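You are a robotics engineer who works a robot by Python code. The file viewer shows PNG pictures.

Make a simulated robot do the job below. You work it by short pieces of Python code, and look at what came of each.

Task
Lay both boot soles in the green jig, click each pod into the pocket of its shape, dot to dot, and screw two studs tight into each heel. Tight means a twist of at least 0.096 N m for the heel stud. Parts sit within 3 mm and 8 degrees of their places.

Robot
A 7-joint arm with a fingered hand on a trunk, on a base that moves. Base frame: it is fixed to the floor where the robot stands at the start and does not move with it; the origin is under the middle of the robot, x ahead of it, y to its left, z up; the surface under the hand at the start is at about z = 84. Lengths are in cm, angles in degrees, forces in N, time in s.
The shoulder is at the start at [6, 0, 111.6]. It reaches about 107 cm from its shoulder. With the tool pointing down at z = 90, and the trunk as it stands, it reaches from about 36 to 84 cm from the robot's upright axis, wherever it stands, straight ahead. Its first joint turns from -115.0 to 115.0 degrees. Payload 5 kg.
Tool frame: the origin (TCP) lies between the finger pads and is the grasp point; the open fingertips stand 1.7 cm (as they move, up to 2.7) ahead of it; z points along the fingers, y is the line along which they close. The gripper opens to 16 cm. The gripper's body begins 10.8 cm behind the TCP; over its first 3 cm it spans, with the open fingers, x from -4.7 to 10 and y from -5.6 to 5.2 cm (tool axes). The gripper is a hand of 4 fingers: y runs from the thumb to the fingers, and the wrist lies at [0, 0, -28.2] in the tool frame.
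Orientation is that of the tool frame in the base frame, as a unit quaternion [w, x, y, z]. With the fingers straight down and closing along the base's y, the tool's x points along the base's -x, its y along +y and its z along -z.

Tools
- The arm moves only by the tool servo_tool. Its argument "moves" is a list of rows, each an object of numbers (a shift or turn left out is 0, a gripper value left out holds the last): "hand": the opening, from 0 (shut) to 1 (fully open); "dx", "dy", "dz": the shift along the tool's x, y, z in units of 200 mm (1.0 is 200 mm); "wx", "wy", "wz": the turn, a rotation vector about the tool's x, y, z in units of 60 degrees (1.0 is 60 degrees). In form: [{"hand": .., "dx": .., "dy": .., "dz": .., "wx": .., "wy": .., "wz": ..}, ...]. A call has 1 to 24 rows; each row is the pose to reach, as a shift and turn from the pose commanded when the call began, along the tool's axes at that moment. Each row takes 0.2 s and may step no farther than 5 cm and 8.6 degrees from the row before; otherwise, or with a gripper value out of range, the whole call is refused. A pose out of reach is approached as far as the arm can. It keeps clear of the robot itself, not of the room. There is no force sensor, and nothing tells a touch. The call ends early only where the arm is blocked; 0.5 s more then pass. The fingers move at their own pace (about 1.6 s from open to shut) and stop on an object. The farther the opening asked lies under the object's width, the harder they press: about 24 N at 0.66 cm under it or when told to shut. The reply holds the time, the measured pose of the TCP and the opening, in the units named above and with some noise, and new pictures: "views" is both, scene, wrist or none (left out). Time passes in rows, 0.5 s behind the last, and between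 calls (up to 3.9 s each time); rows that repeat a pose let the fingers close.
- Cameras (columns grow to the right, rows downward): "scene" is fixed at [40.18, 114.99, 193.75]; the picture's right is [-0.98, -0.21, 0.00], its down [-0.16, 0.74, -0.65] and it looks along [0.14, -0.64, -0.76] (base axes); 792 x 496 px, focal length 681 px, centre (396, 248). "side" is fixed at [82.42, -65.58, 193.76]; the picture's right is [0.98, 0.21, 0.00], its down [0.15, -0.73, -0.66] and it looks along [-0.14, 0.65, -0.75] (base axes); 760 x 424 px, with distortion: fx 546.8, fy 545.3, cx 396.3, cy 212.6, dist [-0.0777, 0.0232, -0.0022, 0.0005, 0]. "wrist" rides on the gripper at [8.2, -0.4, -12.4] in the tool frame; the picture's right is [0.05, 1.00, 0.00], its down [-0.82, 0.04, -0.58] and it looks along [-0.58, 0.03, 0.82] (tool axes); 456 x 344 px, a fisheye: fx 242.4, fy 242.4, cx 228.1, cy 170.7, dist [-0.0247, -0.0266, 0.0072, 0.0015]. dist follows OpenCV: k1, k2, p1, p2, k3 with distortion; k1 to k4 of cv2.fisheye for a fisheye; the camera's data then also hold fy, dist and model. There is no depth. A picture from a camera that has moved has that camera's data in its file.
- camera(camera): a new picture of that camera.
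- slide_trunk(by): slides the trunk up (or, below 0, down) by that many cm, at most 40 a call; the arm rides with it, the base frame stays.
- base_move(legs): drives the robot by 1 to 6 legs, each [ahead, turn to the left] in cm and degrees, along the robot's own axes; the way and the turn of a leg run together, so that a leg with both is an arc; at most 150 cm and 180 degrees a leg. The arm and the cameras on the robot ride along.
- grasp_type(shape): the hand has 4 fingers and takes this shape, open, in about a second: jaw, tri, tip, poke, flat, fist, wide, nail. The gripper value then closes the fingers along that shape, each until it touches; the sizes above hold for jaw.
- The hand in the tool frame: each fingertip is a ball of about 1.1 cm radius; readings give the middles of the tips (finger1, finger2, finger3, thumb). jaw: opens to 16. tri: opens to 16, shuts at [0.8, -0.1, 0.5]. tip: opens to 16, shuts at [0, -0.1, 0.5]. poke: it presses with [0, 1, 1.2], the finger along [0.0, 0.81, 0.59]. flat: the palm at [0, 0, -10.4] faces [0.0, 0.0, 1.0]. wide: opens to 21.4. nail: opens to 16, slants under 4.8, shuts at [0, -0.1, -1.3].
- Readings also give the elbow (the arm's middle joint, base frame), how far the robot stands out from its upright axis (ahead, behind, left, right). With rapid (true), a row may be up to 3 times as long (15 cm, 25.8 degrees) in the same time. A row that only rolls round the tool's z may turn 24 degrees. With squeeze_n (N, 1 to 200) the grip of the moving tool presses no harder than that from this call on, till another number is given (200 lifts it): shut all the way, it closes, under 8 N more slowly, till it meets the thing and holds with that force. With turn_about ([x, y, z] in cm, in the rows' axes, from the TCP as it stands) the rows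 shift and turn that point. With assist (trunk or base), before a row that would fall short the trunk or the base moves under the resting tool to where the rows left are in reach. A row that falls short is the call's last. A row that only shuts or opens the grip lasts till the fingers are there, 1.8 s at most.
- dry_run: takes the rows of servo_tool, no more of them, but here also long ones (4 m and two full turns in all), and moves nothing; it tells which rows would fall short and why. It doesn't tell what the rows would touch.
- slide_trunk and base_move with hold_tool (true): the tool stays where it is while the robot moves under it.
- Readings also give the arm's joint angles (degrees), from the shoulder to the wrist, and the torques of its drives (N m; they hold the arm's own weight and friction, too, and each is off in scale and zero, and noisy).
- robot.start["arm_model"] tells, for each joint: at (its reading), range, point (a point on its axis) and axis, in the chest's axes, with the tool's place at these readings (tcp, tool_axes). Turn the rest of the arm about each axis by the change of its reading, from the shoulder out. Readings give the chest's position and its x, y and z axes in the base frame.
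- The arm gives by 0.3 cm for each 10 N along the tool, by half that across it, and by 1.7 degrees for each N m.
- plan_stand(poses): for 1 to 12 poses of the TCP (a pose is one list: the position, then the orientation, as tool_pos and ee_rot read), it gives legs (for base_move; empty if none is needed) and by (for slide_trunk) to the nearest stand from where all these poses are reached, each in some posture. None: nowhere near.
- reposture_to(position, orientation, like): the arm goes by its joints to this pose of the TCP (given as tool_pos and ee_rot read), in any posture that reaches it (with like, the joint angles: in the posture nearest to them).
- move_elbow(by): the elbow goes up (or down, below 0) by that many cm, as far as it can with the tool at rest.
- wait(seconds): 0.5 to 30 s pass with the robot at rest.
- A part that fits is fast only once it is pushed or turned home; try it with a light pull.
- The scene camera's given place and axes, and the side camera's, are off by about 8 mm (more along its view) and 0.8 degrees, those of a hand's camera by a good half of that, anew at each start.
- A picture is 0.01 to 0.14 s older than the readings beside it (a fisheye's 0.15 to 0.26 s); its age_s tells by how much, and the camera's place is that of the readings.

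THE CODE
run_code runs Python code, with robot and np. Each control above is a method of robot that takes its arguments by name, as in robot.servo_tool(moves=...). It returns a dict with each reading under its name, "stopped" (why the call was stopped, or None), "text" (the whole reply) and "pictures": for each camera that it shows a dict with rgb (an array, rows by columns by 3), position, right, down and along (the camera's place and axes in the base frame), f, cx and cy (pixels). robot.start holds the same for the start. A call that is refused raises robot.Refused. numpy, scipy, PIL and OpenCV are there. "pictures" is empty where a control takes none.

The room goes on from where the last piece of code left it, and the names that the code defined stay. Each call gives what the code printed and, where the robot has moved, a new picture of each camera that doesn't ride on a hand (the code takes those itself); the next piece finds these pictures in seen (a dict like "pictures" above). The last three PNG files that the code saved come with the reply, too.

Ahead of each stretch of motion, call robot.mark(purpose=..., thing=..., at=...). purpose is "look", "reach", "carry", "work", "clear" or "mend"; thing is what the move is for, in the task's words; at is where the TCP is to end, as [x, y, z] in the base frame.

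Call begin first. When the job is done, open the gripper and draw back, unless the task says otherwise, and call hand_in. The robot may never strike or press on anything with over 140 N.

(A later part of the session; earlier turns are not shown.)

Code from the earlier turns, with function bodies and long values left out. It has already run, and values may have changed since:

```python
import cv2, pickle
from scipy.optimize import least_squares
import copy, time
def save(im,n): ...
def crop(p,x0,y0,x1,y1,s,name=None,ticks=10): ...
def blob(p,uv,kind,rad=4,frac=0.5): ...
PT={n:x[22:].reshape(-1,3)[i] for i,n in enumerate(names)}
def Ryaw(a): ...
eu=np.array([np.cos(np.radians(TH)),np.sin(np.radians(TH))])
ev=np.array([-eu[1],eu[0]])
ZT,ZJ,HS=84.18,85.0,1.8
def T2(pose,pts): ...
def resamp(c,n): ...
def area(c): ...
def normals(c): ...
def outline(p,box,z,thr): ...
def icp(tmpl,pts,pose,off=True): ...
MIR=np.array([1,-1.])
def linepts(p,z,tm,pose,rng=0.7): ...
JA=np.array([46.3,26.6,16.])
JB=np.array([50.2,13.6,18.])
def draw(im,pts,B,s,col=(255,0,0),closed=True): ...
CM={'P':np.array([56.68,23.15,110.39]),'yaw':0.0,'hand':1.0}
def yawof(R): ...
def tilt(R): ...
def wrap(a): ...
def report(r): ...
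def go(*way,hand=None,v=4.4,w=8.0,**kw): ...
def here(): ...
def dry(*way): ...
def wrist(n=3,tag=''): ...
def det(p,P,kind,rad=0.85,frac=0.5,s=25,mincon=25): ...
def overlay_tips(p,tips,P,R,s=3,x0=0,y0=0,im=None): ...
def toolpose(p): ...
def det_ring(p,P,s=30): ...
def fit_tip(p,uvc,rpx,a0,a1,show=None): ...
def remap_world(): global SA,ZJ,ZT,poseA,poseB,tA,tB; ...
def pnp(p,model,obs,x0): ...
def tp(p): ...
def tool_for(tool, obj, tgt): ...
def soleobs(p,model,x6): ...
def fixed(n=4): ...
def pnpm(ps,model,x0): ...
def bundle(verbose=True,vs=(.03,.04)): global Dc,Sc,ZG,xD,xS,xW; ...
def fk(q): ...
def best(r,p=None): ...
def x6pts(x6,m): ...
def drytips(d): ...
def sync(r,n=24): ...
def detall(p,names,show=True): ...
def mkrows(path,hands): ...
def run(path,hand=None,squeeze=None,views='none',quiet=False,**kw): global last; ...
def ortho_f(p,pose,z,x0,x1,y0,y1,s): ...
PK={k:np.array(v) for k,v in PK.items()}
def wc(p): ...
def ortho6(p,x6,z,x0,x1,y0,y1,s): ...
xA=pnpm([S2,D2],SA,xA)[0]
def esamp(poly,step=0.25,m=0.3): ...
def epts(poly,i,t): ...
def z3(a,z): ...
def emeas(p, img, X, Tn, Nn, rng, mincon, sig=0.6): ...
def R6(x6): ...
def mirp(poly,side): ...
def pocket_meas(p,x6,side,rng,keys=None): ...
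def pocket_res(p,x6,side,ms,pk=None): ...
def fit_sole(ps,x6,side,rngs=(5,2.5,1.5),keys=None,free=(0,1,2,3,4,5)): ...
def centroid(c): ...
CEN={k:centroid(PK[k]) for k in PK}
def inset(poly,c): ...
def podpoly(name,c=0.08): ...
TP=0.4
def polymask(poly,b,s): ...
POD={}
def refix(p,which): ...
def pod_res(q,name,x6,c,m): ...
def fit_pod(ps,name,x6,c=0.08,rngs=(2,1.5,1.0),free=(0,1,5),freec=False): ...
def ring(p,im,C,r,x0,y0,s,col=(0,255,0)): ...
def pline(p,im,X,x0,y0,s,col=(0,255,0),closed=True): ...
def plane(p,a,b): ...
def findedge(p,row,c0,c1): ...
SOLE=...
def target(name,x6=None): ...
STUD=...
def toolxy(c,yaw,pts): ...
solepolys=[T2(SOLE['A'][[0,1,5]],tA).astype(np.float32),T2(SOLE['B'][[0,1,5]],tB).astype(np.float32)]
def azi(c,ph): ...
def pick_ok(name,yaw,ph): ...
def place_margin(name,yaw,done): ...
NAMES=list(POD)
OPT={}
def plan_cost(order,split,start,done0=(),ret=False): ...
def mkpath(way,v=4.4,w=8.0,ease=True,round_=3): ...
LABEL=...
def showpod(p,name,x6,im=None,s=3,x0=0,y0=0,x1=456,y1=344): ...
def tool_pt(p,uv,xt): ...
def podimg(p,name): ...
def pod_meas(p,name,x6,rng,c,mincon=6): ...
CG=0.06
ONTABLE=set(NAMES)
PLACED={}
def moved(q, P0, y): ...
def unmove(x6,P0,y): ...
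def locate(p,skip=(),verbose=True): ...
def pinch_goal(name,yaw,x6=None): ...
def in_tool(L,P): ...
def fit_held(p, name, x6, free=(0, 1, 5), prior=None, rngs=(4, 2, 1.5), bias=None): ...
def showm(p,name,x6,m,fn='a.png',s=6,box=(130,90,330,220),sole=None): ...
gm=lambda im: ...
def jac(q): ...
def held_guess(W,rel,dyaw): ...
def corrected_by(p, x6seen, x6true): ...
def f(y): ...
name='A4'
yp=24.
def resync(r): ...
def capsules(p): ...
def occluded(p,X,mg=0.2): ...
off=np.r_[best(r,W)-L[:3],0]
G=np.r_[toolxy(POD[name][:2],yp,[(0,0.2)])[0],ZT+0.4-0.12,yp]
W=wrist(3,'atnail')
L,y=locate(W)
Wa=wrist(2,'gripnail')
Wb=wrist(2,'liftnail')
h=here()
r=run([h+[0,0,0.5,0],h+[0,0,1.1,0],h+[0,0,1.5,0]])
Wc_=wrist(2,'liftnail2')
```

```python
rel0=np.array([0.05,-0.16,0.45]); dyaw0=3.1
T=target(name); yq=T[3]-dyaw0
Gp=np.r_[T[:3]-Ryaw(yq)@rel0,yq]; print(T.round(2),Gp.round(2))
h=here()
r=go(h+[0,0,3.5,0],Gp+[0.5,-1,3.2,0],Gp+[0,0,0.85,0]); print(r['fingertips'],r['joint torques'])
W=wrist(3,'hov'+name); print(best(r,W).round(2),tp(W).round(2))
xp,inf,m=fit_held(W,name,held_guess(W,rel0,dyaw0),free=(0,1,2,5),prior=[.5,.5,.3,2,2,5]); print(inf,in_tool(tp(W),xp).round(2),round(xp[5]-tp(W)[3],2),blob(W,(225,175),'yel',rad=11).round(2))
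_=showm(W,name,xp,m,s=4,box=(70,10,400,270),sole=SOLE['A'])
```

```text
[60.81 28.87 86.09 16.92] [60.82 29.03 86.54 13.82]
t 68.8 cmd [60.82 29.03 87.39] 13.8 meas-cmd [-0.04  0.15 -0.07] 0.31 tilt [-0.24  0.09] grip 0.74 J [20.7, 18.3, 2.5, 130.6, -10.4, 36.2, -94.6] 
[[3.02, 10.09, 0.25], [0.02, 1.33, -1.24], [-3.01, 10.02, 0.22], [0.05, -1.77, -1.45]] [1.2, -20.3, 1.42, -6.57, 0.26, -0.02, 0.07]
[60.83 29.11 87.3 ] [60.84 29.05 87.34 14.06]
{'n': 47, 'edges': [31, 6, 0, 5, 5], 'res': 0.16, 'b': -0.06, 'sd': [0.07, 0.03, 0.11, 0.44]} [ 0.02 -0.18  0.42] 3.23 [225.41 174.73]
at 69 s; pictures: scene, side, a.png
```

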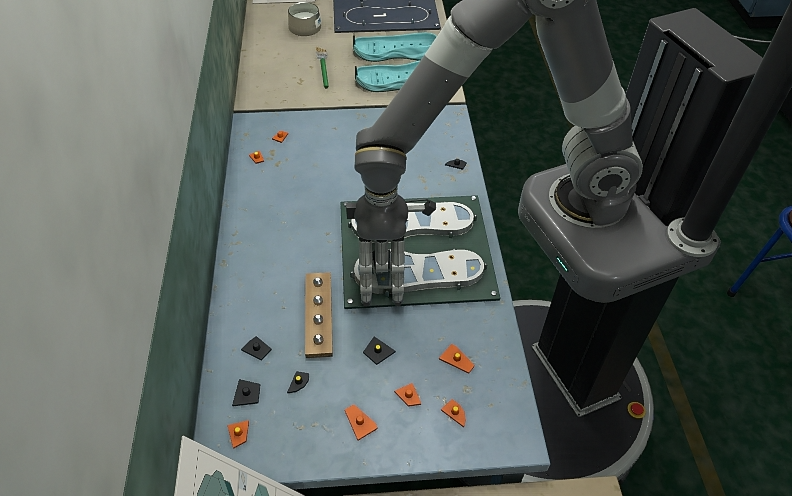

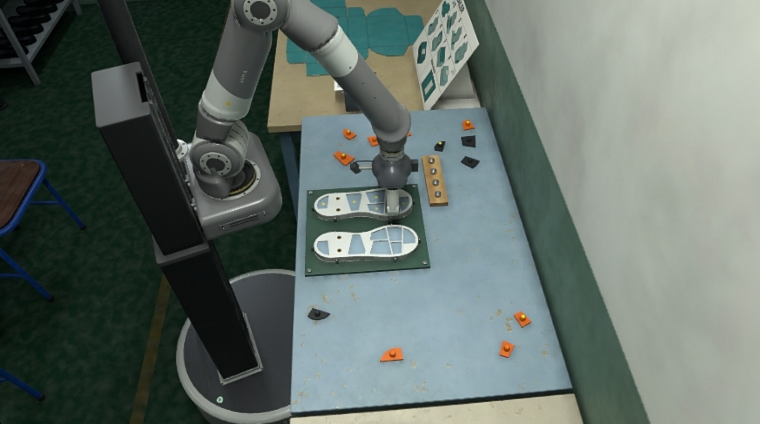

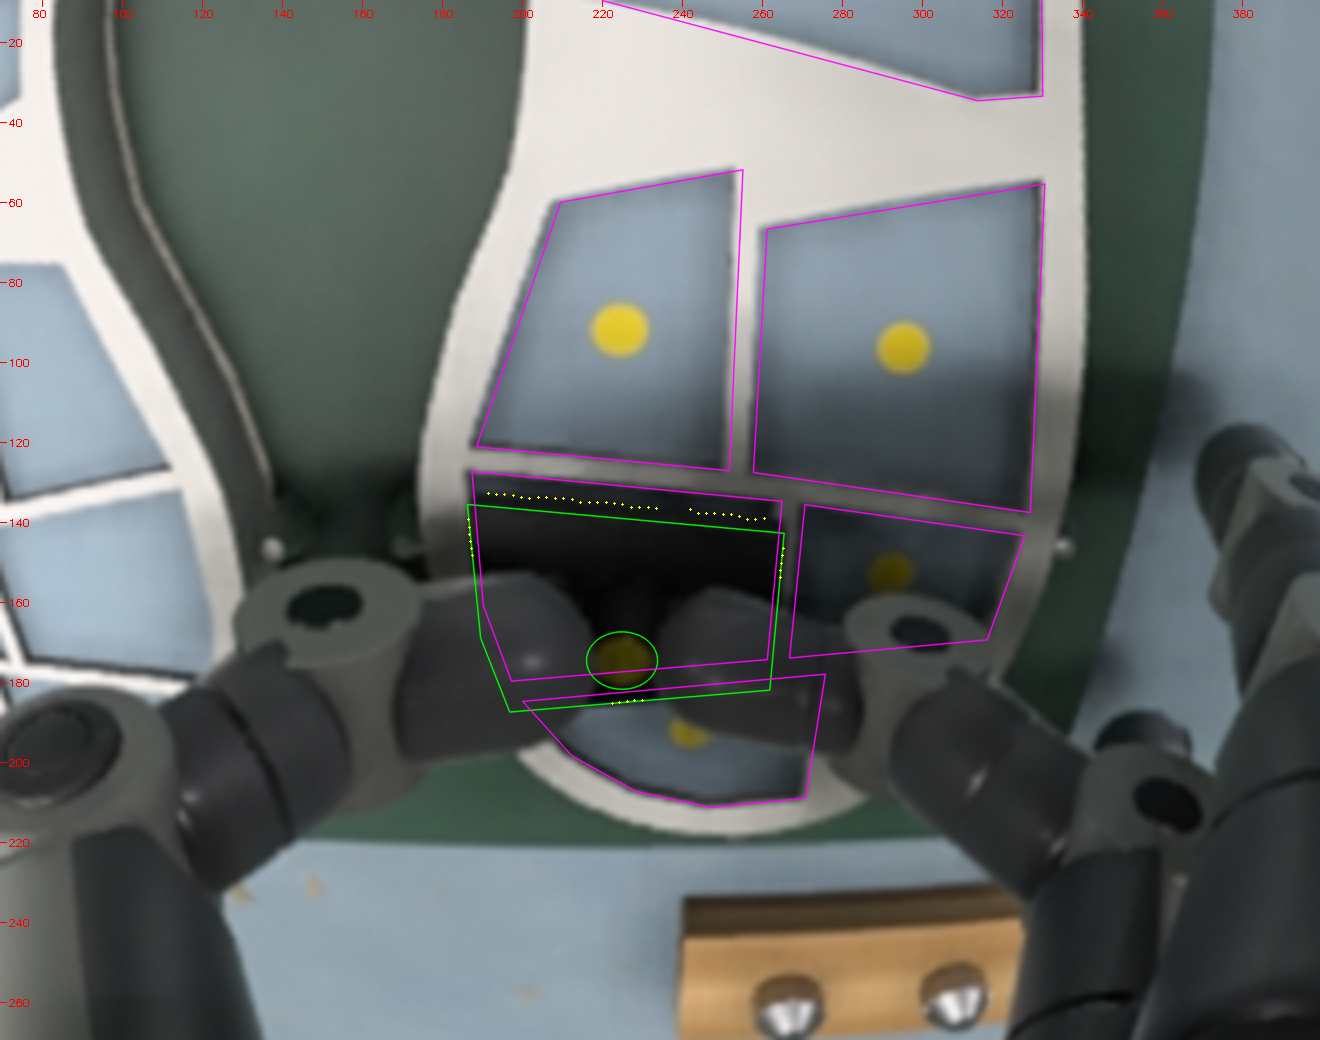

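```python
def hidden_by_pod(q,X,name,x6,mg=0.15):
    d=X-q['position']; oc=np.zeros(len(X),bool); poly=podpoly(name,CG-mg).astype(np.float32); Ri=R6(x6).inv()
    o=Ri.apply(q['position']-x6[:3]); dl=Ri.apply(d)
    for z in (0,TP):
        t=(z-o[2])/dl[:,2]; P=o+dl*t[:,None]
        oc|=(t<1.0)&np.array([cv2.pointPolygonTest(poly,(float(a),float(b)),False)>0 for a,b in P[:,:2]])
    return oc|hidden_by_cleat(q,X,x6)
def hidden_by_cleat(q,X,x6,hs=((0.4,.8),(1.0,.75),(1.6,.68))):
    d=X-q['position']; oc=np.zeros(len(X),bool)
    for zc,rc in hs:
        C=x6pts(x6,[0,0,zc]); tt=(C[2]-q['position'][2])/d[:,2]; oc|=np.linalg.norm(q['position']+d*tt[:,None]-C,axis=1)<rc
    return oc
def seat(name,x6): return np.r_[x6pts(x6,np.r_[mirp(CEN[name[1]],name[0]),HS-0.4]),x6[3:]]
def pocket_meas2(p,x6,side,rng,held=None):
    q=wc(p); o=[]; R=R6(x6); img=np.log(np.minimum(p['rgb'][...,0],p['rgb'][...,2]).clip(0)+40)*200
    for k in PK:
        poly=mirp(PK[k],side); i,t=esamp(poly,0.2); X,Tn,Nn=epts(poly,i,t); Xw=x6pts(x6,z3(X,HS))
        u,n,ok,sc,st=emeas(q,img,Xw,R.apply(z3(Tn,0)),R.apply(z3(Nn,0)),rng,9)
        ok&=~occluded(p,Xw,0.25)
        if held is not None: ok&=~hidden_by_pod(q,Xw,*held)
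        for nn in PLACED:
            if nn[0]==side and p.get('model')=='fisheye': ok&=~hidden_by_cleat(q,Xw,seat(nn,x6))
        o.append((k,i[ok],t[ok],u[ok],n[ok]))
    return o
def fit_sole2(p,side,x6,held=None,rngs=(4,2,1.5),at=None,tilt_sd=0.15):
    q=wc(p); x6=np.array(x6,float); x00=x6.copy(); b=0.
    c=np.r_[8.,0,HS] if at is None else np.r_[mirp(CEN[at],side),HS]; c0=x6pts(x00,c)
    for rng in rngs:
        ms=pocket_meas2(p,x6,side,rng,held); N=sum(len(m[1]) for m in ms)
        def f(y): return np.r_[(pocket_res(q,y[:6],side,ms)+y[6])/0.3/np.sqrt(max(1,N/40)),(x6pts(y[:6],c)-c0)/0.3,(y[3:6]-x00[3:6])/[tilt_sd,tilt_sd,1.],y[6]/0.2]
        s=least_squares(f,np.r_[x6,b],loss='soft_l1',f_scale=0.5); x6=s.x[:6]; b=s.x[6]
    rr=pocket_res(q,x6,side,ms)+b
    return x6,dict(n=N,res=round(float(np.mean(np.minimum(np.abs(rr),1.5))),2),b=round(float(b),2))
def measure(W,name,rel,dyaw,zsd=0.05,show=True,free=(0,1,2,5)):
    xp,inf,m=fit_held(W,name,held_guess(W,rel,dyaw),free=free,prior=[.15,.15,zsd,2,2,1.5],rngs=(3,2,1.5))
    xs,infs=fit_sole2(W,name[0],SOLE[name[0]],held=(name,xp),at=name[1])
    st=seat(name,xs); e=np.r_[st[:3]-xp[:3],wrap(st[5]-xp[5])]
    relN=(xp[:3]-toolpose(W)[0])@toolpose(W)[1]
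    print('pod',inf['edges'],inf['res'],inf['sd'],'rel',relN.round(2),round(wrap(xp[5]-tp(W)[3]),2),'| sole',infs,(st-seat(name,SOLE[name[0]])).round(2),'\n  TO GO',e.round(2),'(tool x,y',(e[:3]@Ryaw(CM['yaw']))[:2].round(2),')')
    if show:
        x0,y0,x1,y1=120,90,340,230; s=5; im=crop(gm(W['rgb']),x0,y0,x1,y1,s,ticks=20); raw=im.copy(); showpod(W,name,xp,im=im,s=s,x0=x0,y0=y0)
        for u,v in m[3]: cv2.circle(im,(int((u-x0+.5)*s),int((v-y0+.5)*s)),1,(255,255,0),-1)
        for k in PK: pline(W,im,x6pts(xs,z3(mirp(PK[k],name[0]),HS)),x0,y0,s,(255,0,255))
        save(np.vstack([raw,im]),'a.png')
    return e,xp,xs,relN
rel0=np.array([0.03,-0.17,0.41]); dyaw0=3.2
e,xp,xs,relN=measure(W,name,rel0,dyaw0); print('track err',(best(r,W)-CM['P']).round(2))
```

```text
pod [31, 6, 0, 5, 5] 0.15 [0.03, 0.02, 0.05, 0.42] rel [ 0.02 -0.18  0.41] 3.22 | sole {'n': 243, 'res': 0.15, 'b': 0.1} [ 0.   -0.1   0.05 -0.03  0.39  0.2 ] 
  TO GO [-0.05 -0.1  -0.8  -0.15] (tool x,y [ 0.07 -0.09] )
track err [ 0.01  0.08 -0.08]
at 69 s; pictures: a.png
```

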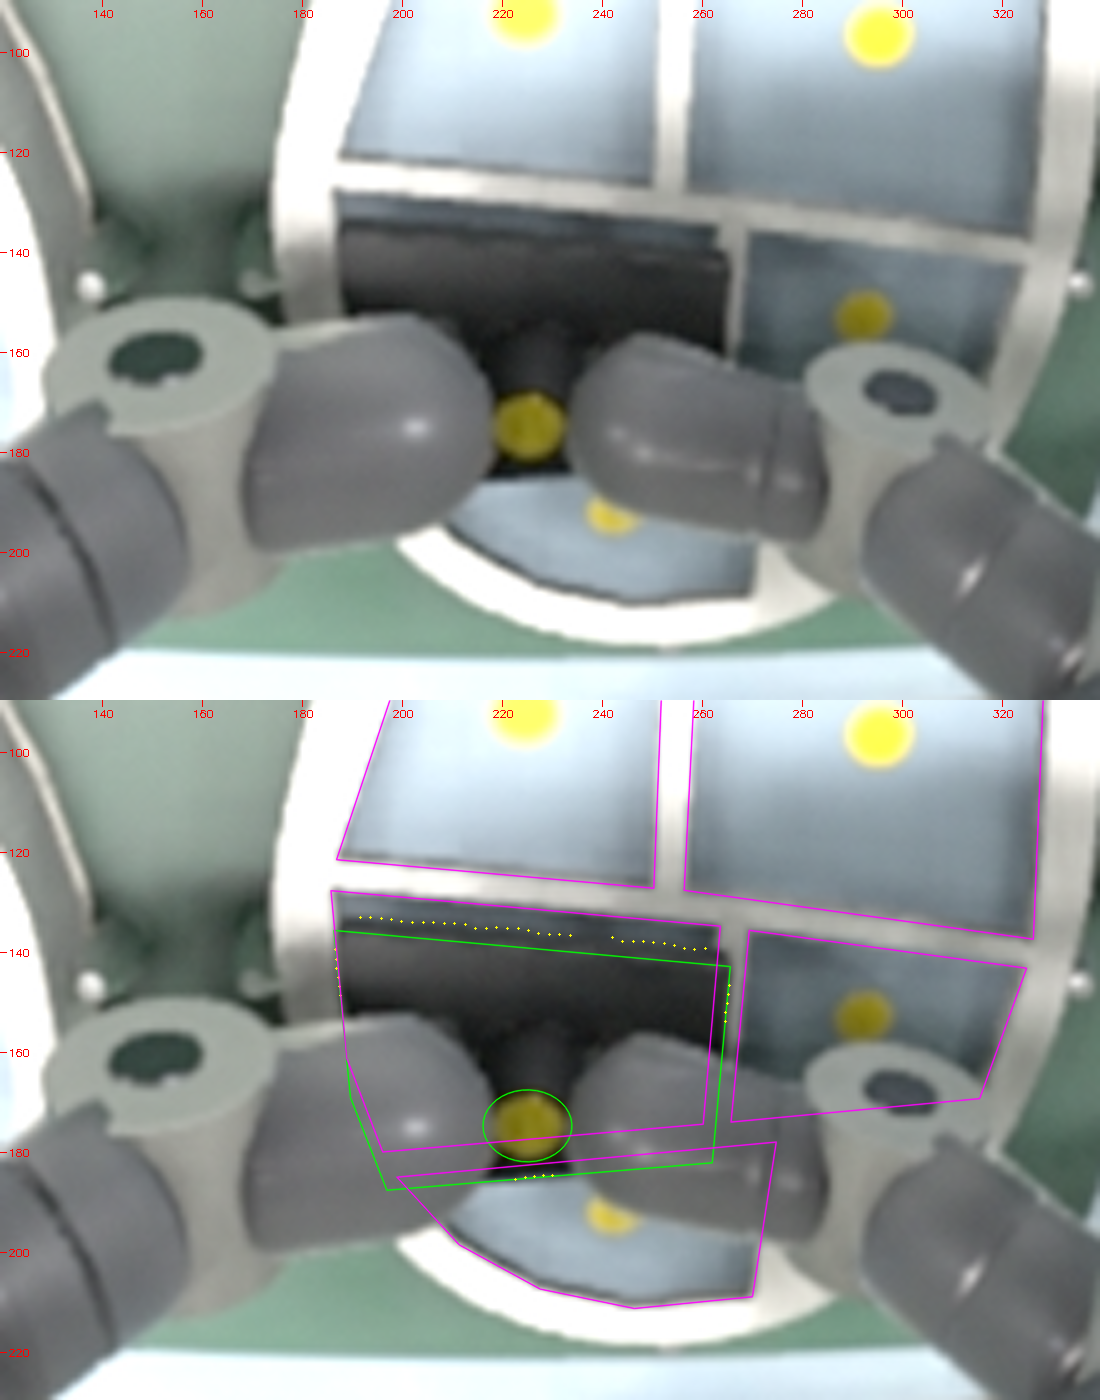

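```python
err=best(r,W)-CM['P']; h=here(); t_=h+np.r_[e[:2]+0.5*err[:2],-0.42,e[3]]
r=run([h+(t_-h)*[1,1,.6,1],t_]); print(r['joint torques'])
W=wrist(3,'rim'+name); e,xp,xs,relN=measure(W,name,rel0,dyaw0); print('track err',(best(r,W)-CM['P']).round(2))
```

```text
t 69.3 cmd [60.78 28.97 86.97] 13.7 meas-cmd [-0.04 -0.04  0.16] 0.0 tilt [-0.04  0.34] grip 0.74 J [20.8, 18.6, 2.4, 130.8, -10.1, 35.5, -94.1] 
[0.2, -20.5, 1.56, -7.02, 0.29, -0.01, 0.17]
pod [34, 7, 0, 4, 7] 0.21 [0.04, 0.02, 0.05, 0.41] rel [ 0.21 -0.18  0.41] 3.47 | sole {'n': 221, 'res': 0.16, 'b': 0.11} [-0.09  0.05 -0.13 -0.07  0.48 -0.08] 
  TO GO [ 0.11 -0.01 -0.62 -0.13] (tool x,y [-0.11 -0.04] )
track err [0.01 0.05 0.06]
at 69 s; pictures: scene, side, a.png
```

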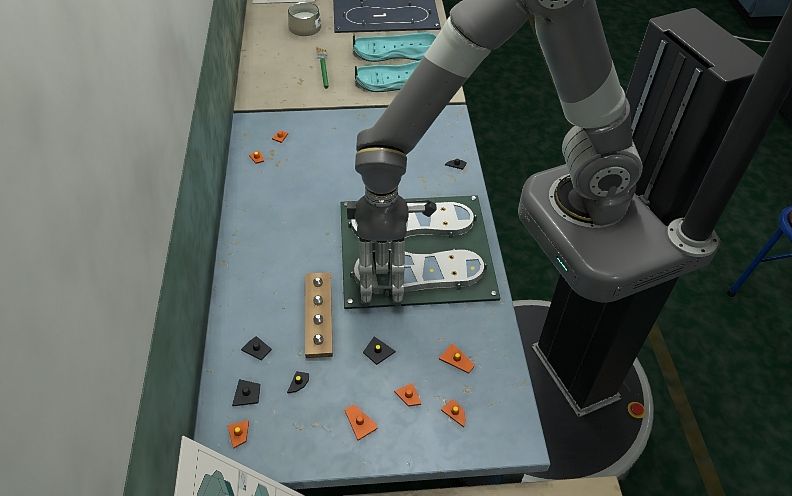

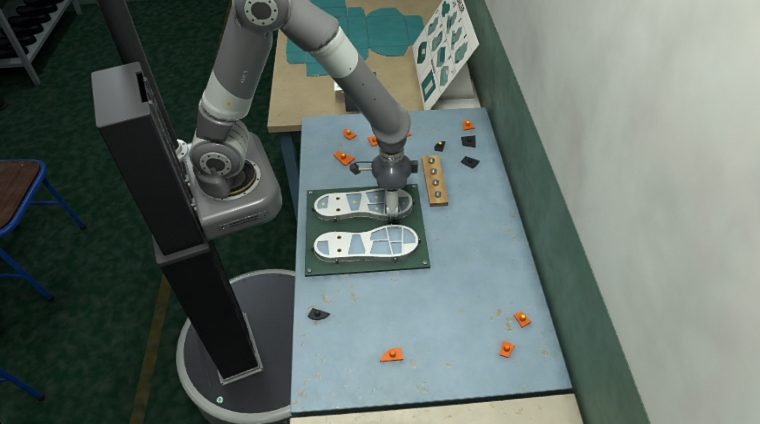

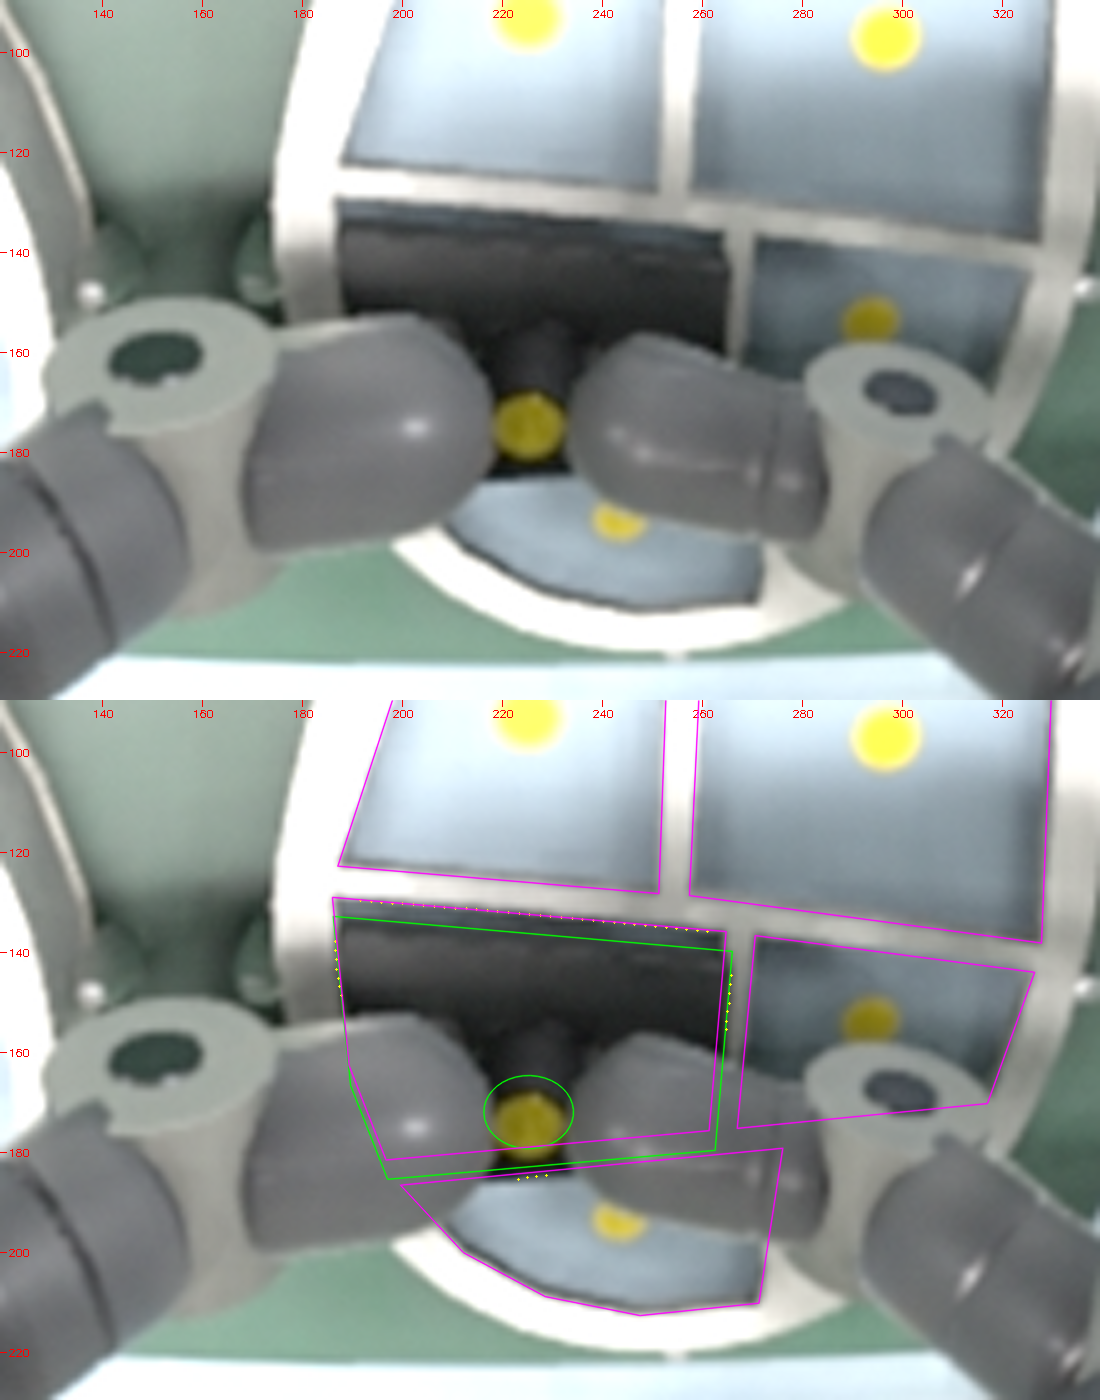

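```python
def togo(W,name,rel,dyaw,show=True):
    xp=held_guess(W,rel,dyaw); xs,infs=fit_sole2(W,name[0],SOLE[name[0]],held=(name,xp),at=name[1])
    st=seat(name,xs); e=np.r_[st[:3]-xp[:3],wrap(st[5]-xp[5])]
    print('sole',infs,'TO GO',e.round(2),'(tool x,y',(e[:3]@Ryaw(CM['yaw']))[:2].round(2),') track',(best(last,W)-CM['P']).round(2),'J2,J4',last['joint torques'][1],last['joint torques'][3])
    if show:
        x0,y0,x1,y1=130,100,330,220; s=5; im=crop(gm(W['rgb']),x0,y0,x1,y1,s,ticks=20); raw=im.copy(); showpod(W,name,xp,im=im,s=s,x0=x0,y0=y0)
        for k in PK: pline(W,im,x6pts(xs,z3(mirp(PK[k],name[0]),HS)),x0,y0,s,(255,0,255))
        save(np.vstack([raw,im]),'a.png')
    return e,xp,xs
rel0=np.array([0.02,-0.18,0.41]); dyaw0=3.22
e,xp,xs=togo(W,name,rel0,dyaw0,False)
h=here(); t_=h+np.r_[e[:2],e[2],e[3]]
robot.mark(purpose='work',thing=LABEL[name],at=list(t_[:3]))
r=run([h+(t_-h)*[1,1,.15,1],h+(t_-h)*[1,1,.5,1],t_]); print(r['fingertips'])
W=wrist(3,'in'+name); e,xp,xs=togo(W,name,rel0,dyaw0); print(blob(W,(225,175),'yel',rad=11).round(2))
```

```text
sole {'n': 242, 'res': 0.16, 'b': 0.1} TO GO [-0.07 -0.06 -0.63  0.12] (tool x,y [ 0.08 -0.04] ) track [0.01 0.05 0.06] J2,J4 -20.5 -7.02
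t 70.2 cmd [60.71 28.92 86.34] 13.8 meas-cmd [-0.05 -0.09  0.34] -0.12 tilt [-0.03  0.23] grip 0.74 J [20.9, 19.2, 2.4, 131.0, -10.0, 34.6, -94.0] 
[[3.02, 10.09, 0.25], [0.02, 1.33, -1.24], [-3.01, 10.02, 0.22], [0.05, -1.77, -1.45]]
sole {'n': 224, 'res': 0.17, 'b': 0.12} TO GO [ 0.03  0.06 -0.16 -0.07] (tool x,y [-0.04  0.05] ) track [ 0.01 -0.04  0.3 ] J2,J4 -18.55 -5.96
[225.4  175.06]
at 70 s; pictures: scene, side, a.png
```

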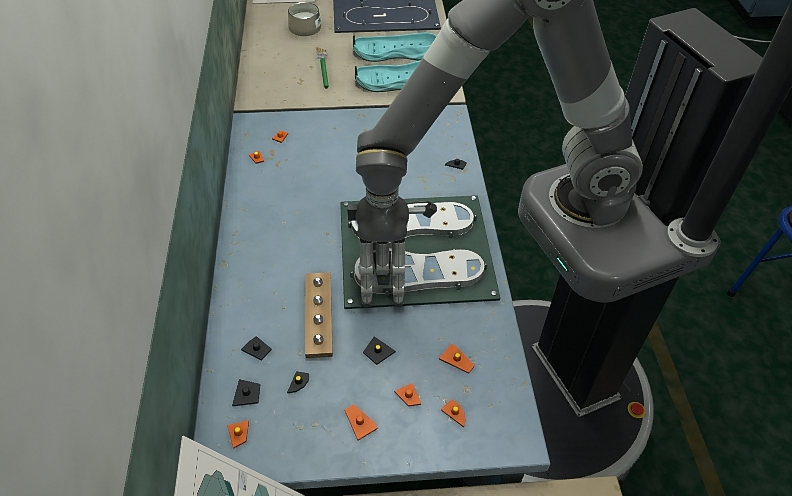

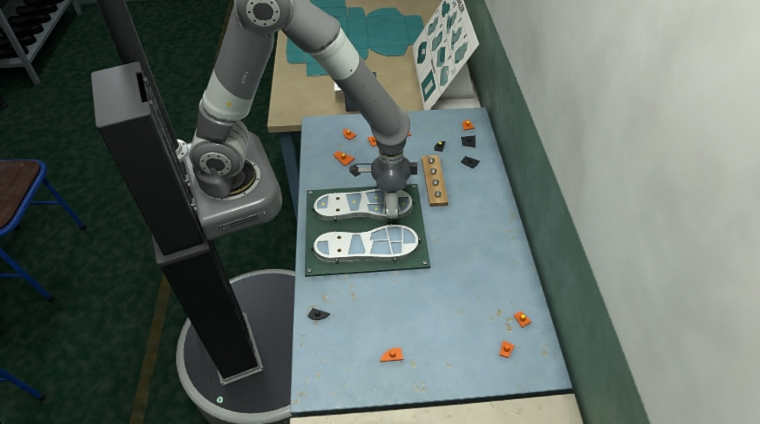

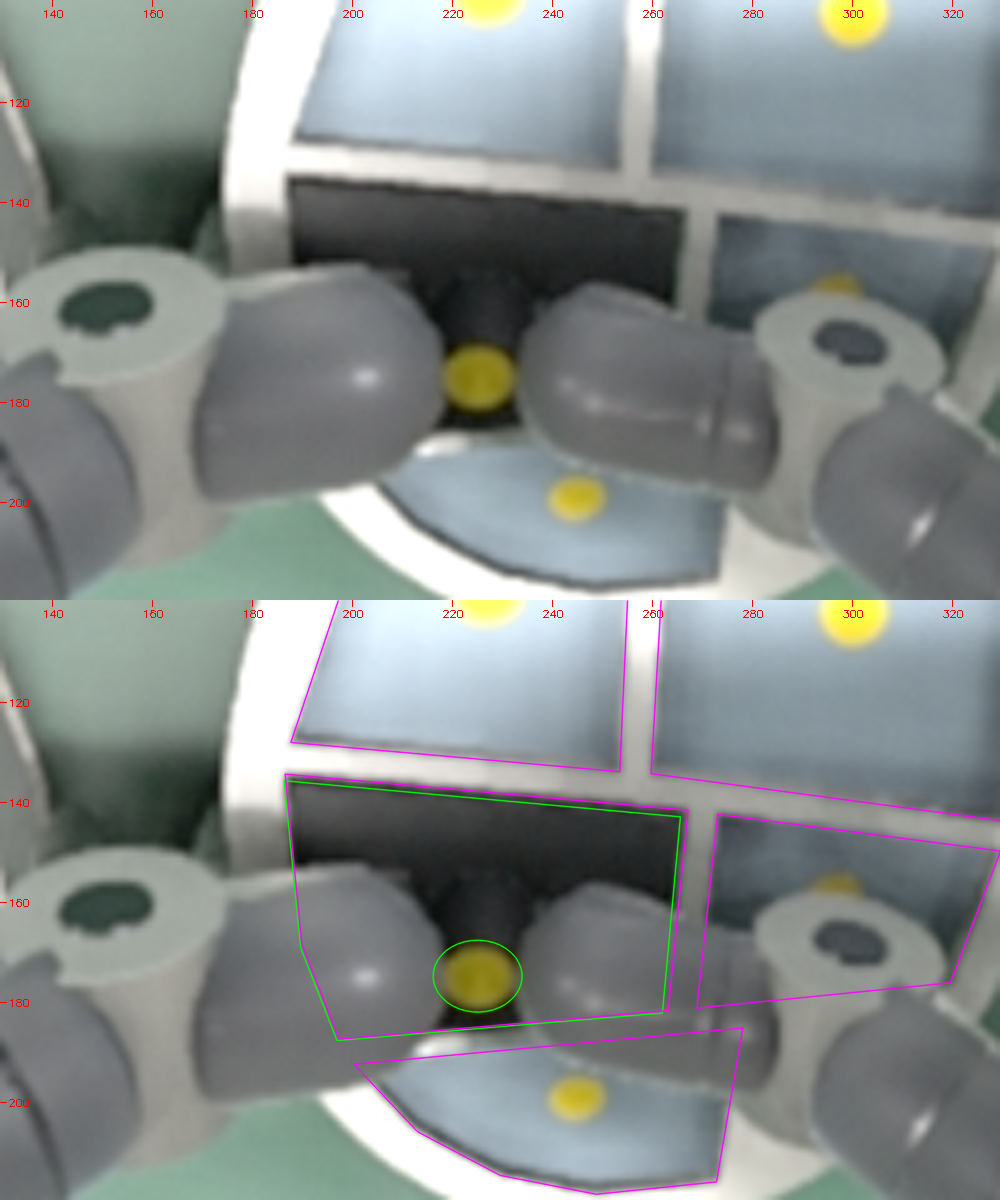

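```python
h=here(); t_=h+[0.02,0.04,-0.55,0]
r=run([h+(t_-h)*[1,1,.5,1],t_]); print(r['fingertips'])
W=wrist(3,'press'+name); e,xp,xs=togo(W,name,rel0,dyaw0); print(blob(W,(225,175),'yel',rad=11).round(2))
```

```text
t 70.7 cmd [60.73 28.96 85.79] 13.8 meas-cmd [ 0.   -0.15  0.76] -0.24 tilt [0.09 0.24] grip 0.97 J [20.7, 19.5, 2.3, 131.0, -10.0, 34.2, -93.6] 
[[3.02, 10.09, 0.25], [0.01, 1.27, -1.29], [-3.01, 10.02, 0.22], [0.06, -1.87, -1.51]]
sole {'n': 252, 'res': 0.15, 'b': 0.1} TO GO [-0.01  0.02  0.02 -0.06] (tool x,y [0.01 0.02] ) track [ 0.01 -0.09  0.66] J2,J4 -12.83 -4.53
[225.59 175.75]
at 71 s; pictures: scene, side, a.png
```

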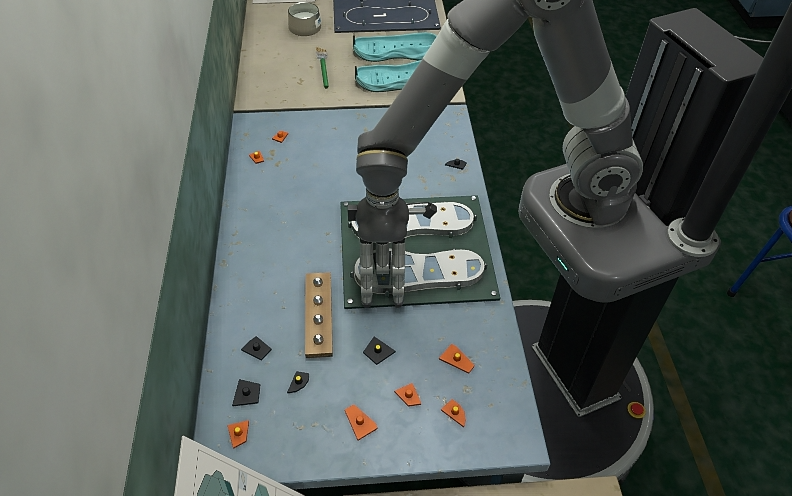

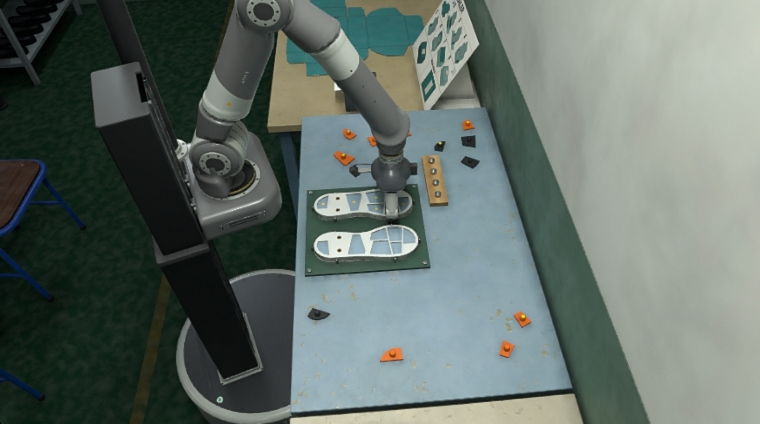

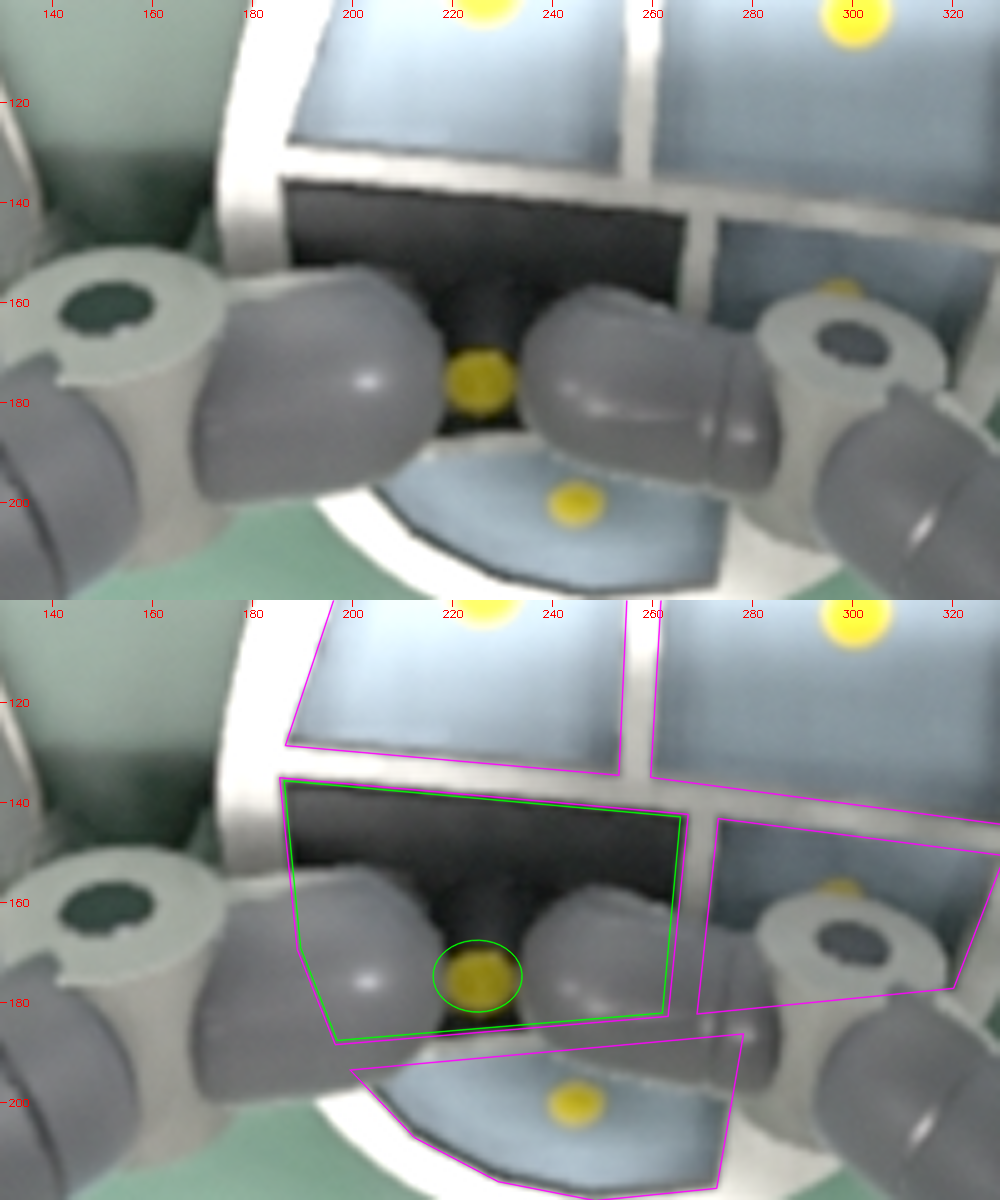

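```python
h=here(); t_=h.copy(); t_[2]=86.85
r=run([h+(t_-h)*0.55,t_]); print(r['fingertips'])
W=wrist(3,'pull'+name); e,xp,xs=togo(W,name,rel0,dyaw0); print(blob(W,(225,175),'yel',rad=11).round(2),best(r,W).round(2))
print(fit_sole2(W,'A',SOLE['A'],held=(name,xp),at='4',tilt_sd=2))
S6,D6=fixed(3); print(pnpm([S6,D6],{k:v for k,v in SA.items() if k in('aH','aM','hA1','hA2','aT','a2')},xA))
```

```text
t 71.5 cmd [60.73 28.96 86.85] 13.8 meas-cmd [ 0.18 -0.02  0.07] -0.12 tilt [-0.03  0.23] grip 0.73 J [20.9, 18.8, 2.5, 130.8, -10.1, 35.3, -94.1] 
[[3.02, 10.09, 0.25], [0.01, 1.25, -1.16], [-3.01, 10.02, 0.22], [-0.06, -1.79, -1.32]]
sole {'n': 225, 'res': 0.16, 'b': 0.13} TO GO [-0.   -0.   -0.1  -0.11] (tool x,y [ 0. -0.] ) track [0.15 0.02 0.07] J2,J4 -19.58 -8.19
[225.43 174.09] [60.87 28.98 86.92]
(array([46.68457068, 26.84348023, 85.01953837, -0.62433537,  0.23023111, 16.7727163 ]), {'n': 224, 'res': 0.15, 'b': 0.14})
(array([46.5753262 , 26.83725441, 84.73084428, -0.26084369, -0.59933408, 16.81492511]), np.float64(0.064254066670415), [['aH', 'aM', 'hA1', 'hA2'], ['aH', 'aM', 'a2', 'aT', 'hA1', 'hA2']])
at 72 s; pictures: scene, side, a.png
```

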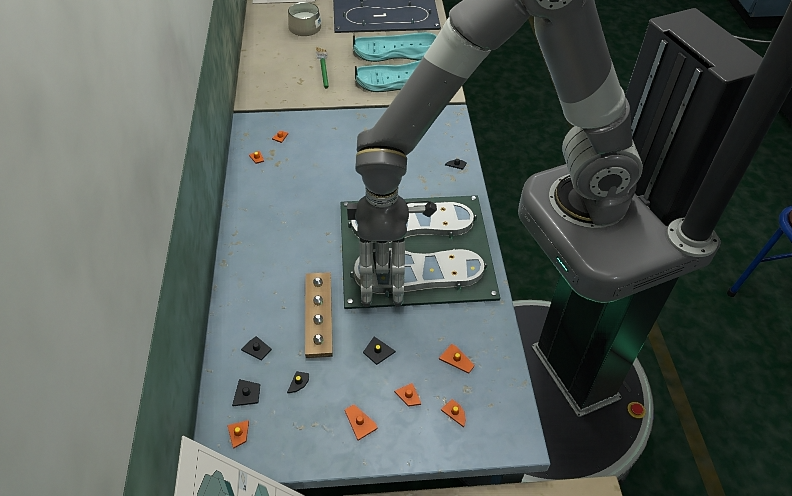

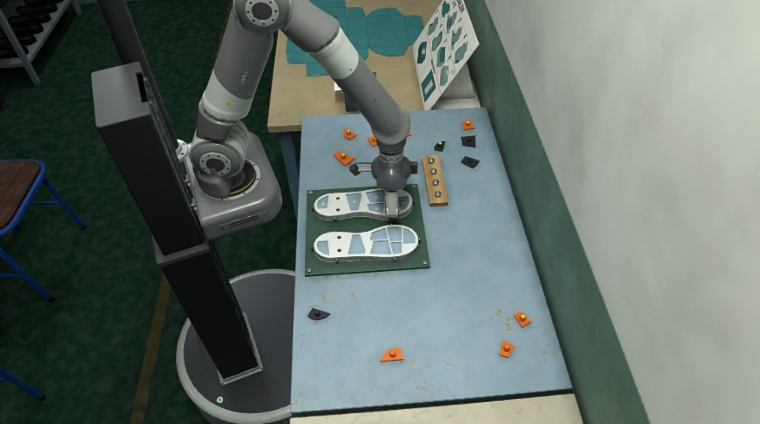

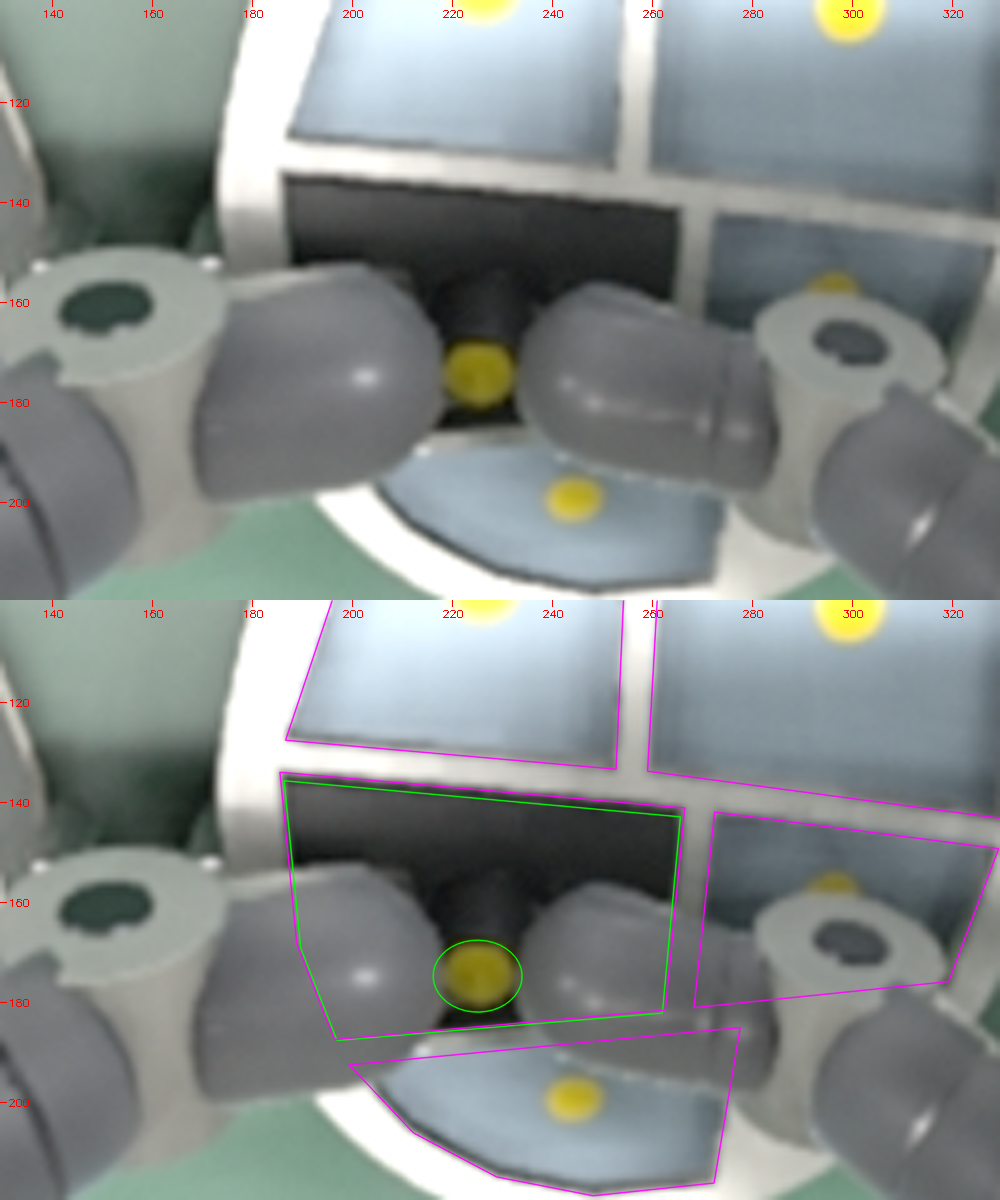

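```python
PLACED['A4']=True; ONTABLE.discard('A4')
TG={n:target(n) for n in NAMES}
rc=STUD[:,:2].mean(0); ra=np.degrees(np.arctan2(*(STUD[3,:2]-STUD[0,:2])[::-1]))
RACK=T2(np.r_[rc,ra],[(-9.6,-2.6),(9.6,-2.6),(9.6,2.6),(-9.6,2.6)]).astype(np.float32)
jc=np.array([PT[j][:2] for j in('j1','j2','j3','j4')]); JIG=(jc+(jc-jc.mean(0))/np.linalg.norm(jc-jc.mean(0),axis=1)[:,None]*1.5).astype(np.float32)
PINS=np.vstack([T2(JA,[(-1.0,4.5),(13.5,5.35),(20.2,0),(13.5,-5.6),(-1.0,-4.4),(-6.65,0)]),T2(JB,np.array([(-1.0,4.5),(13.5,5.35),(20.2,0),(13.5,-5.6),(-1.0,-4.4),(-6.65,0)])*MIR)])
def pd(poly,o): return -cv2.pointPolygonTest(poly,(float(o[0]),float(o[1])),True)
SWEEP=[(x,y) for x in(3,-3) for y in (9.9,11.2,12.5)]
LINK=np.array([(0,1.4,1.1),(0,2.5,1.1),(0,3.5,1.15),(0,4.4,1.3),(0,-1.8,1.3),(0,-3,1.3),(0,-4,1.4),(0,-4.8,1.6)])
BODY=np.array([(3,12.5,1.2),(-3,12.5,1.2),(8.5,0,2.3),(1.2,-7.7,.45),(-1.2,-7.7,.45),(-3,-3,2.4),(-3,3.5,2.4),(0,0,5.5),(0,6.5,1.6)])
def nail_room(name,yaw):
    poly=T2(np.r_[0,0,POD[name][5]],podpoly(name,CG)).astype(np.float32); out=[]
    for sg in (1,-1):
        d=0.8
        while d<2.2 and min(pd(poly,toolxy((0,0),yaw,[(x,sg*d)])[0]) for x in(-.3,0,.3))<0: d+=0.05
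        out.append(d)
    return min(out)
def pick_pen(name,yaw,ph):
    c=POD[name][:2]; az,rr=azi(c,ph)
    if not(34<=rr<=76) or not(-250<=yaw-az<=52): return None
    q=toolxy(c,yaw,BODY[:,:2]); wall=101.8-np.max(q@eu+BODY[:,2]); post=np.min(np.where(q@eu>74,55-(q@ev+BODY[:,2]),9))
    if wall<0.4 or post<0.6: return None
    sw=toolxy(c,yaw,SWEEP)
    if min(min(pd(RACK,o),pd(JIG,o)) for o in sw)<1.5: return None
    lk=toolxy(c,yaw,LINK[:,:2])
    if min(min(pd(RACK,o),pd(JIG,o))-r_ for o,r_ in zip(lk,LINK[:,2]))<0.4: return None
    nr=nail_room(name,yaw)
    if nr<1.45: return None
    others={m:min(pd(T2(POD[m][[0,1,5]],podpoly(m)).astype(np.float32),o) for o in sw)-1.1 for m in ONTABLE if m!=name and np.linalg.norm(POD[m][:2]-c)<19}
    return 4*max(0,1.5-wall)+4*max(0,2-post)+25*max(0,1.7-nr),{m for m,d in others.items() if d<0.4}
def place_pen(name,yaw):
    c=TG[name][:2]; sw=toolxy(c,yaw,SWEEP); lk=toolxy(c,yaw,LINK[:,:2])
    if min(pd(RACK,o) for o in sw)<1.3: return None
    pen=0
    ds=min(pd(p,o) for p in solepolys for o in sw[[0,3]]); dp=np.min(np.linalg.norm(PINS[None]-sw[:,None],axis=2))
    if ds<1.4: pen+=25
    if dp<1.7: pen+=12
    mg={}
    for m in NAMES:
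        if m!=name:
            d=min(np.min(np.linalg.norm(lk-TG[m][:2],axis=1)-LINK[:,2])-0.55,np.min(np.linalg.norm(sw-TG[m][:2],axis=1))-1.1-0.7)
            if d<0.6: mg[m]=d
    return pen,mg
def build(names):
    global OPT
    OPT={}
    for n in names:
        d0=wrap(TG[n][3]-POD[n][5]); pl={}
        for ph in (0,1):
            az,rr=azi(TG[n],ph); o=[]
            if rr>=(34 if ph==0 else 32):
                for y in np.arange(-270,120,4.):
                    pk=pick_pen(n,y,ph)
                    if pk is None: continue
                    key=round(y%360)
                    if key not in pl: pl[key]=place_pen(n,y+d0)
                    if pl[key] is None: continue
                    for d in (d0,d0-360,d0+360):
                        if -245<=y+d-az<=52: o.append((y,y+d,pk[0]+pl[key][0],pk[1],pl[key][1]))
            A=np.array([q[:3] for q in o]).reshape(-1,3)
            OPT[n,ph]=(A,{m:np.array([1000.*(m in q[3]) for q in o]) for m in NAMES if any(m in q[3] for q in o)},{m:np.array([(lambda d:40*(0.6-d)+300*max(0,0.2-d))(q[4][m]) if m in q[4] else 0 for q in o]) for m in NAMES if any(m in q[4] for q in o)})
def plan_cost(order,split,start,ret=False):
    pos=start[:2]; ys=np.array([start[3]]); cost=np.zeros(1); back=[]; done=set(PLACED)
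    for i,n in enumerate(order):
        o,tb,mg=OPT[n,int(i>=split)]
        if len(o)==0: return 1e4+100*(len(order)-i)
        pen=o[:,2].copy()
        for d in mg:
            if d in done: pen+=mg[d]
        for d in tb:
            if d not in done: pen+=tb[d]
        dy=np.abs(o[:,0][None]-ys[:,None]); c=np.maximum(np.linalg.norm(POD[n][:2]-pos)/4.4+2,dy/8)+0.02*dy+cost[:,None]
        j=c.argmin(0); cost=c.min(0)+np.maximum(np.linalg.norm(POD[n][:2]-TG[n][:2])/4.4+2,np.abs(o[:,1]-o[:,0])/8)+0.02*np.abs(o[:,1]-o[:,0])+pen
        back.append((j,o,pen)); ys=o[:,1]; pos=TG[n][:2]; done.add(n)
    if not ret: return cost.min()
    k=cost.argmin(); out=[]
    for (j,o,m),n in zip(back[::-1],order[::-1]): out.append((n,float(o[k,0]),round(o[k,1]),round(float(m[k]),1))); k=j[k]
    return out[::-1]
def anneal(order,split,st,N=12000,seed=0,T0=25):
    rng=np.random.default_rng(seed); K=len(order); cur=plan_cost(order,split,st); bst=(cur,order,split)
    for it in range(N):
        o=order[:]; sp=split; k=rng.random()
        if k<0.1: sp=int(np.clip(split+rng.choice([-1,1]),0,K))
        elif k<0.55: i,j=rng.choice(K,2,replace=False); o[i],o[j]=o[j],o[i]
        else: i,j=rng.choice(K,2,replace=False); o.insert(j,o.pop(i))
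        c=plan_cost(o,sp,st)
        if c<cur or rng.random()<np.exp((cur-c)/(T0*(1-it/N)**2+0.1)): order,split,cur=o,sp,c
        if cur<bst[0]: bst=(cur,order,split)
    return bst
t=time.time(); rem=[n for n in NAMES if n not in PLACED]; build(rem); print(time.time()-t,{n:[len(OPT[n,p][0]) for p in (0,1)] for n in rem})
order=['A3','A2','B3','B1','B4','BT','A1','B2','AT','AM','BM','AH','BH']
for seed in (0,1):
    bst=anneal(order,7,here(),seed=seed); print(round(bst[0]),bst[2],plan_cost(bst[1],bst[2],here(),ret=True))
```

```text
4.463868141174316 {'AT': [49, 47], 'AM': [0, 41], 'A1': [35, 34], 'AH': [0, 27], 'A2': [2, 0], 'A3': [7, 0], 'B2': [59, 59], 'BM': [0, 46], 'B1': [25, 0], 'B3': [44, 0], 'B4': [21, 0], 'BT': [49, 49], 'BH': [0, 40]}
797 8 [('A2', 82.0, -204, 43.5), ('B2', -178.0, -104, 37.0), ('B4', -138.0, -9, 48.8), ('A1', 50.0, -81, 25.0), ('B1', -6.0, -93, 4.2), ('B3', -230.0, -199, 0.0), ('AT', -130.0, 10, 0.0), ('A3', 14.0, -12, 255.0), ('AH', -42.0, -28, 0.0), ('AM', -78.0, 57, 0.0), ('BM', 74.0, -137, 0.0), ('BH', -94.0, -154, 0.0), ('BT', -78.0, -175, 0.0)]
797 8 [('A2', 82.0, -204, 43.5), ('B2', -178.0, -104, 37.0), ('B4', -138.0, -9, 48.8), ('A1', 50.0, -81, 25.0), ('B1', -6.0, -93, 4.2), ('B3', -230.0, -199, 0.0), ('AT', -130.0, 10, 0.0), ('A3', 14.0, -12, 255.0), ('AH', -42.0, -28, 0.0), ('AM', -78.0, 57, 0.0), ('BM', 74.0, -137, 0.0), ('BH', -94.0, -154, 0.0), ('BT', -78.0, -175, 0.0)]
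at 72 s; pictures: none, as the robot has not moved
```

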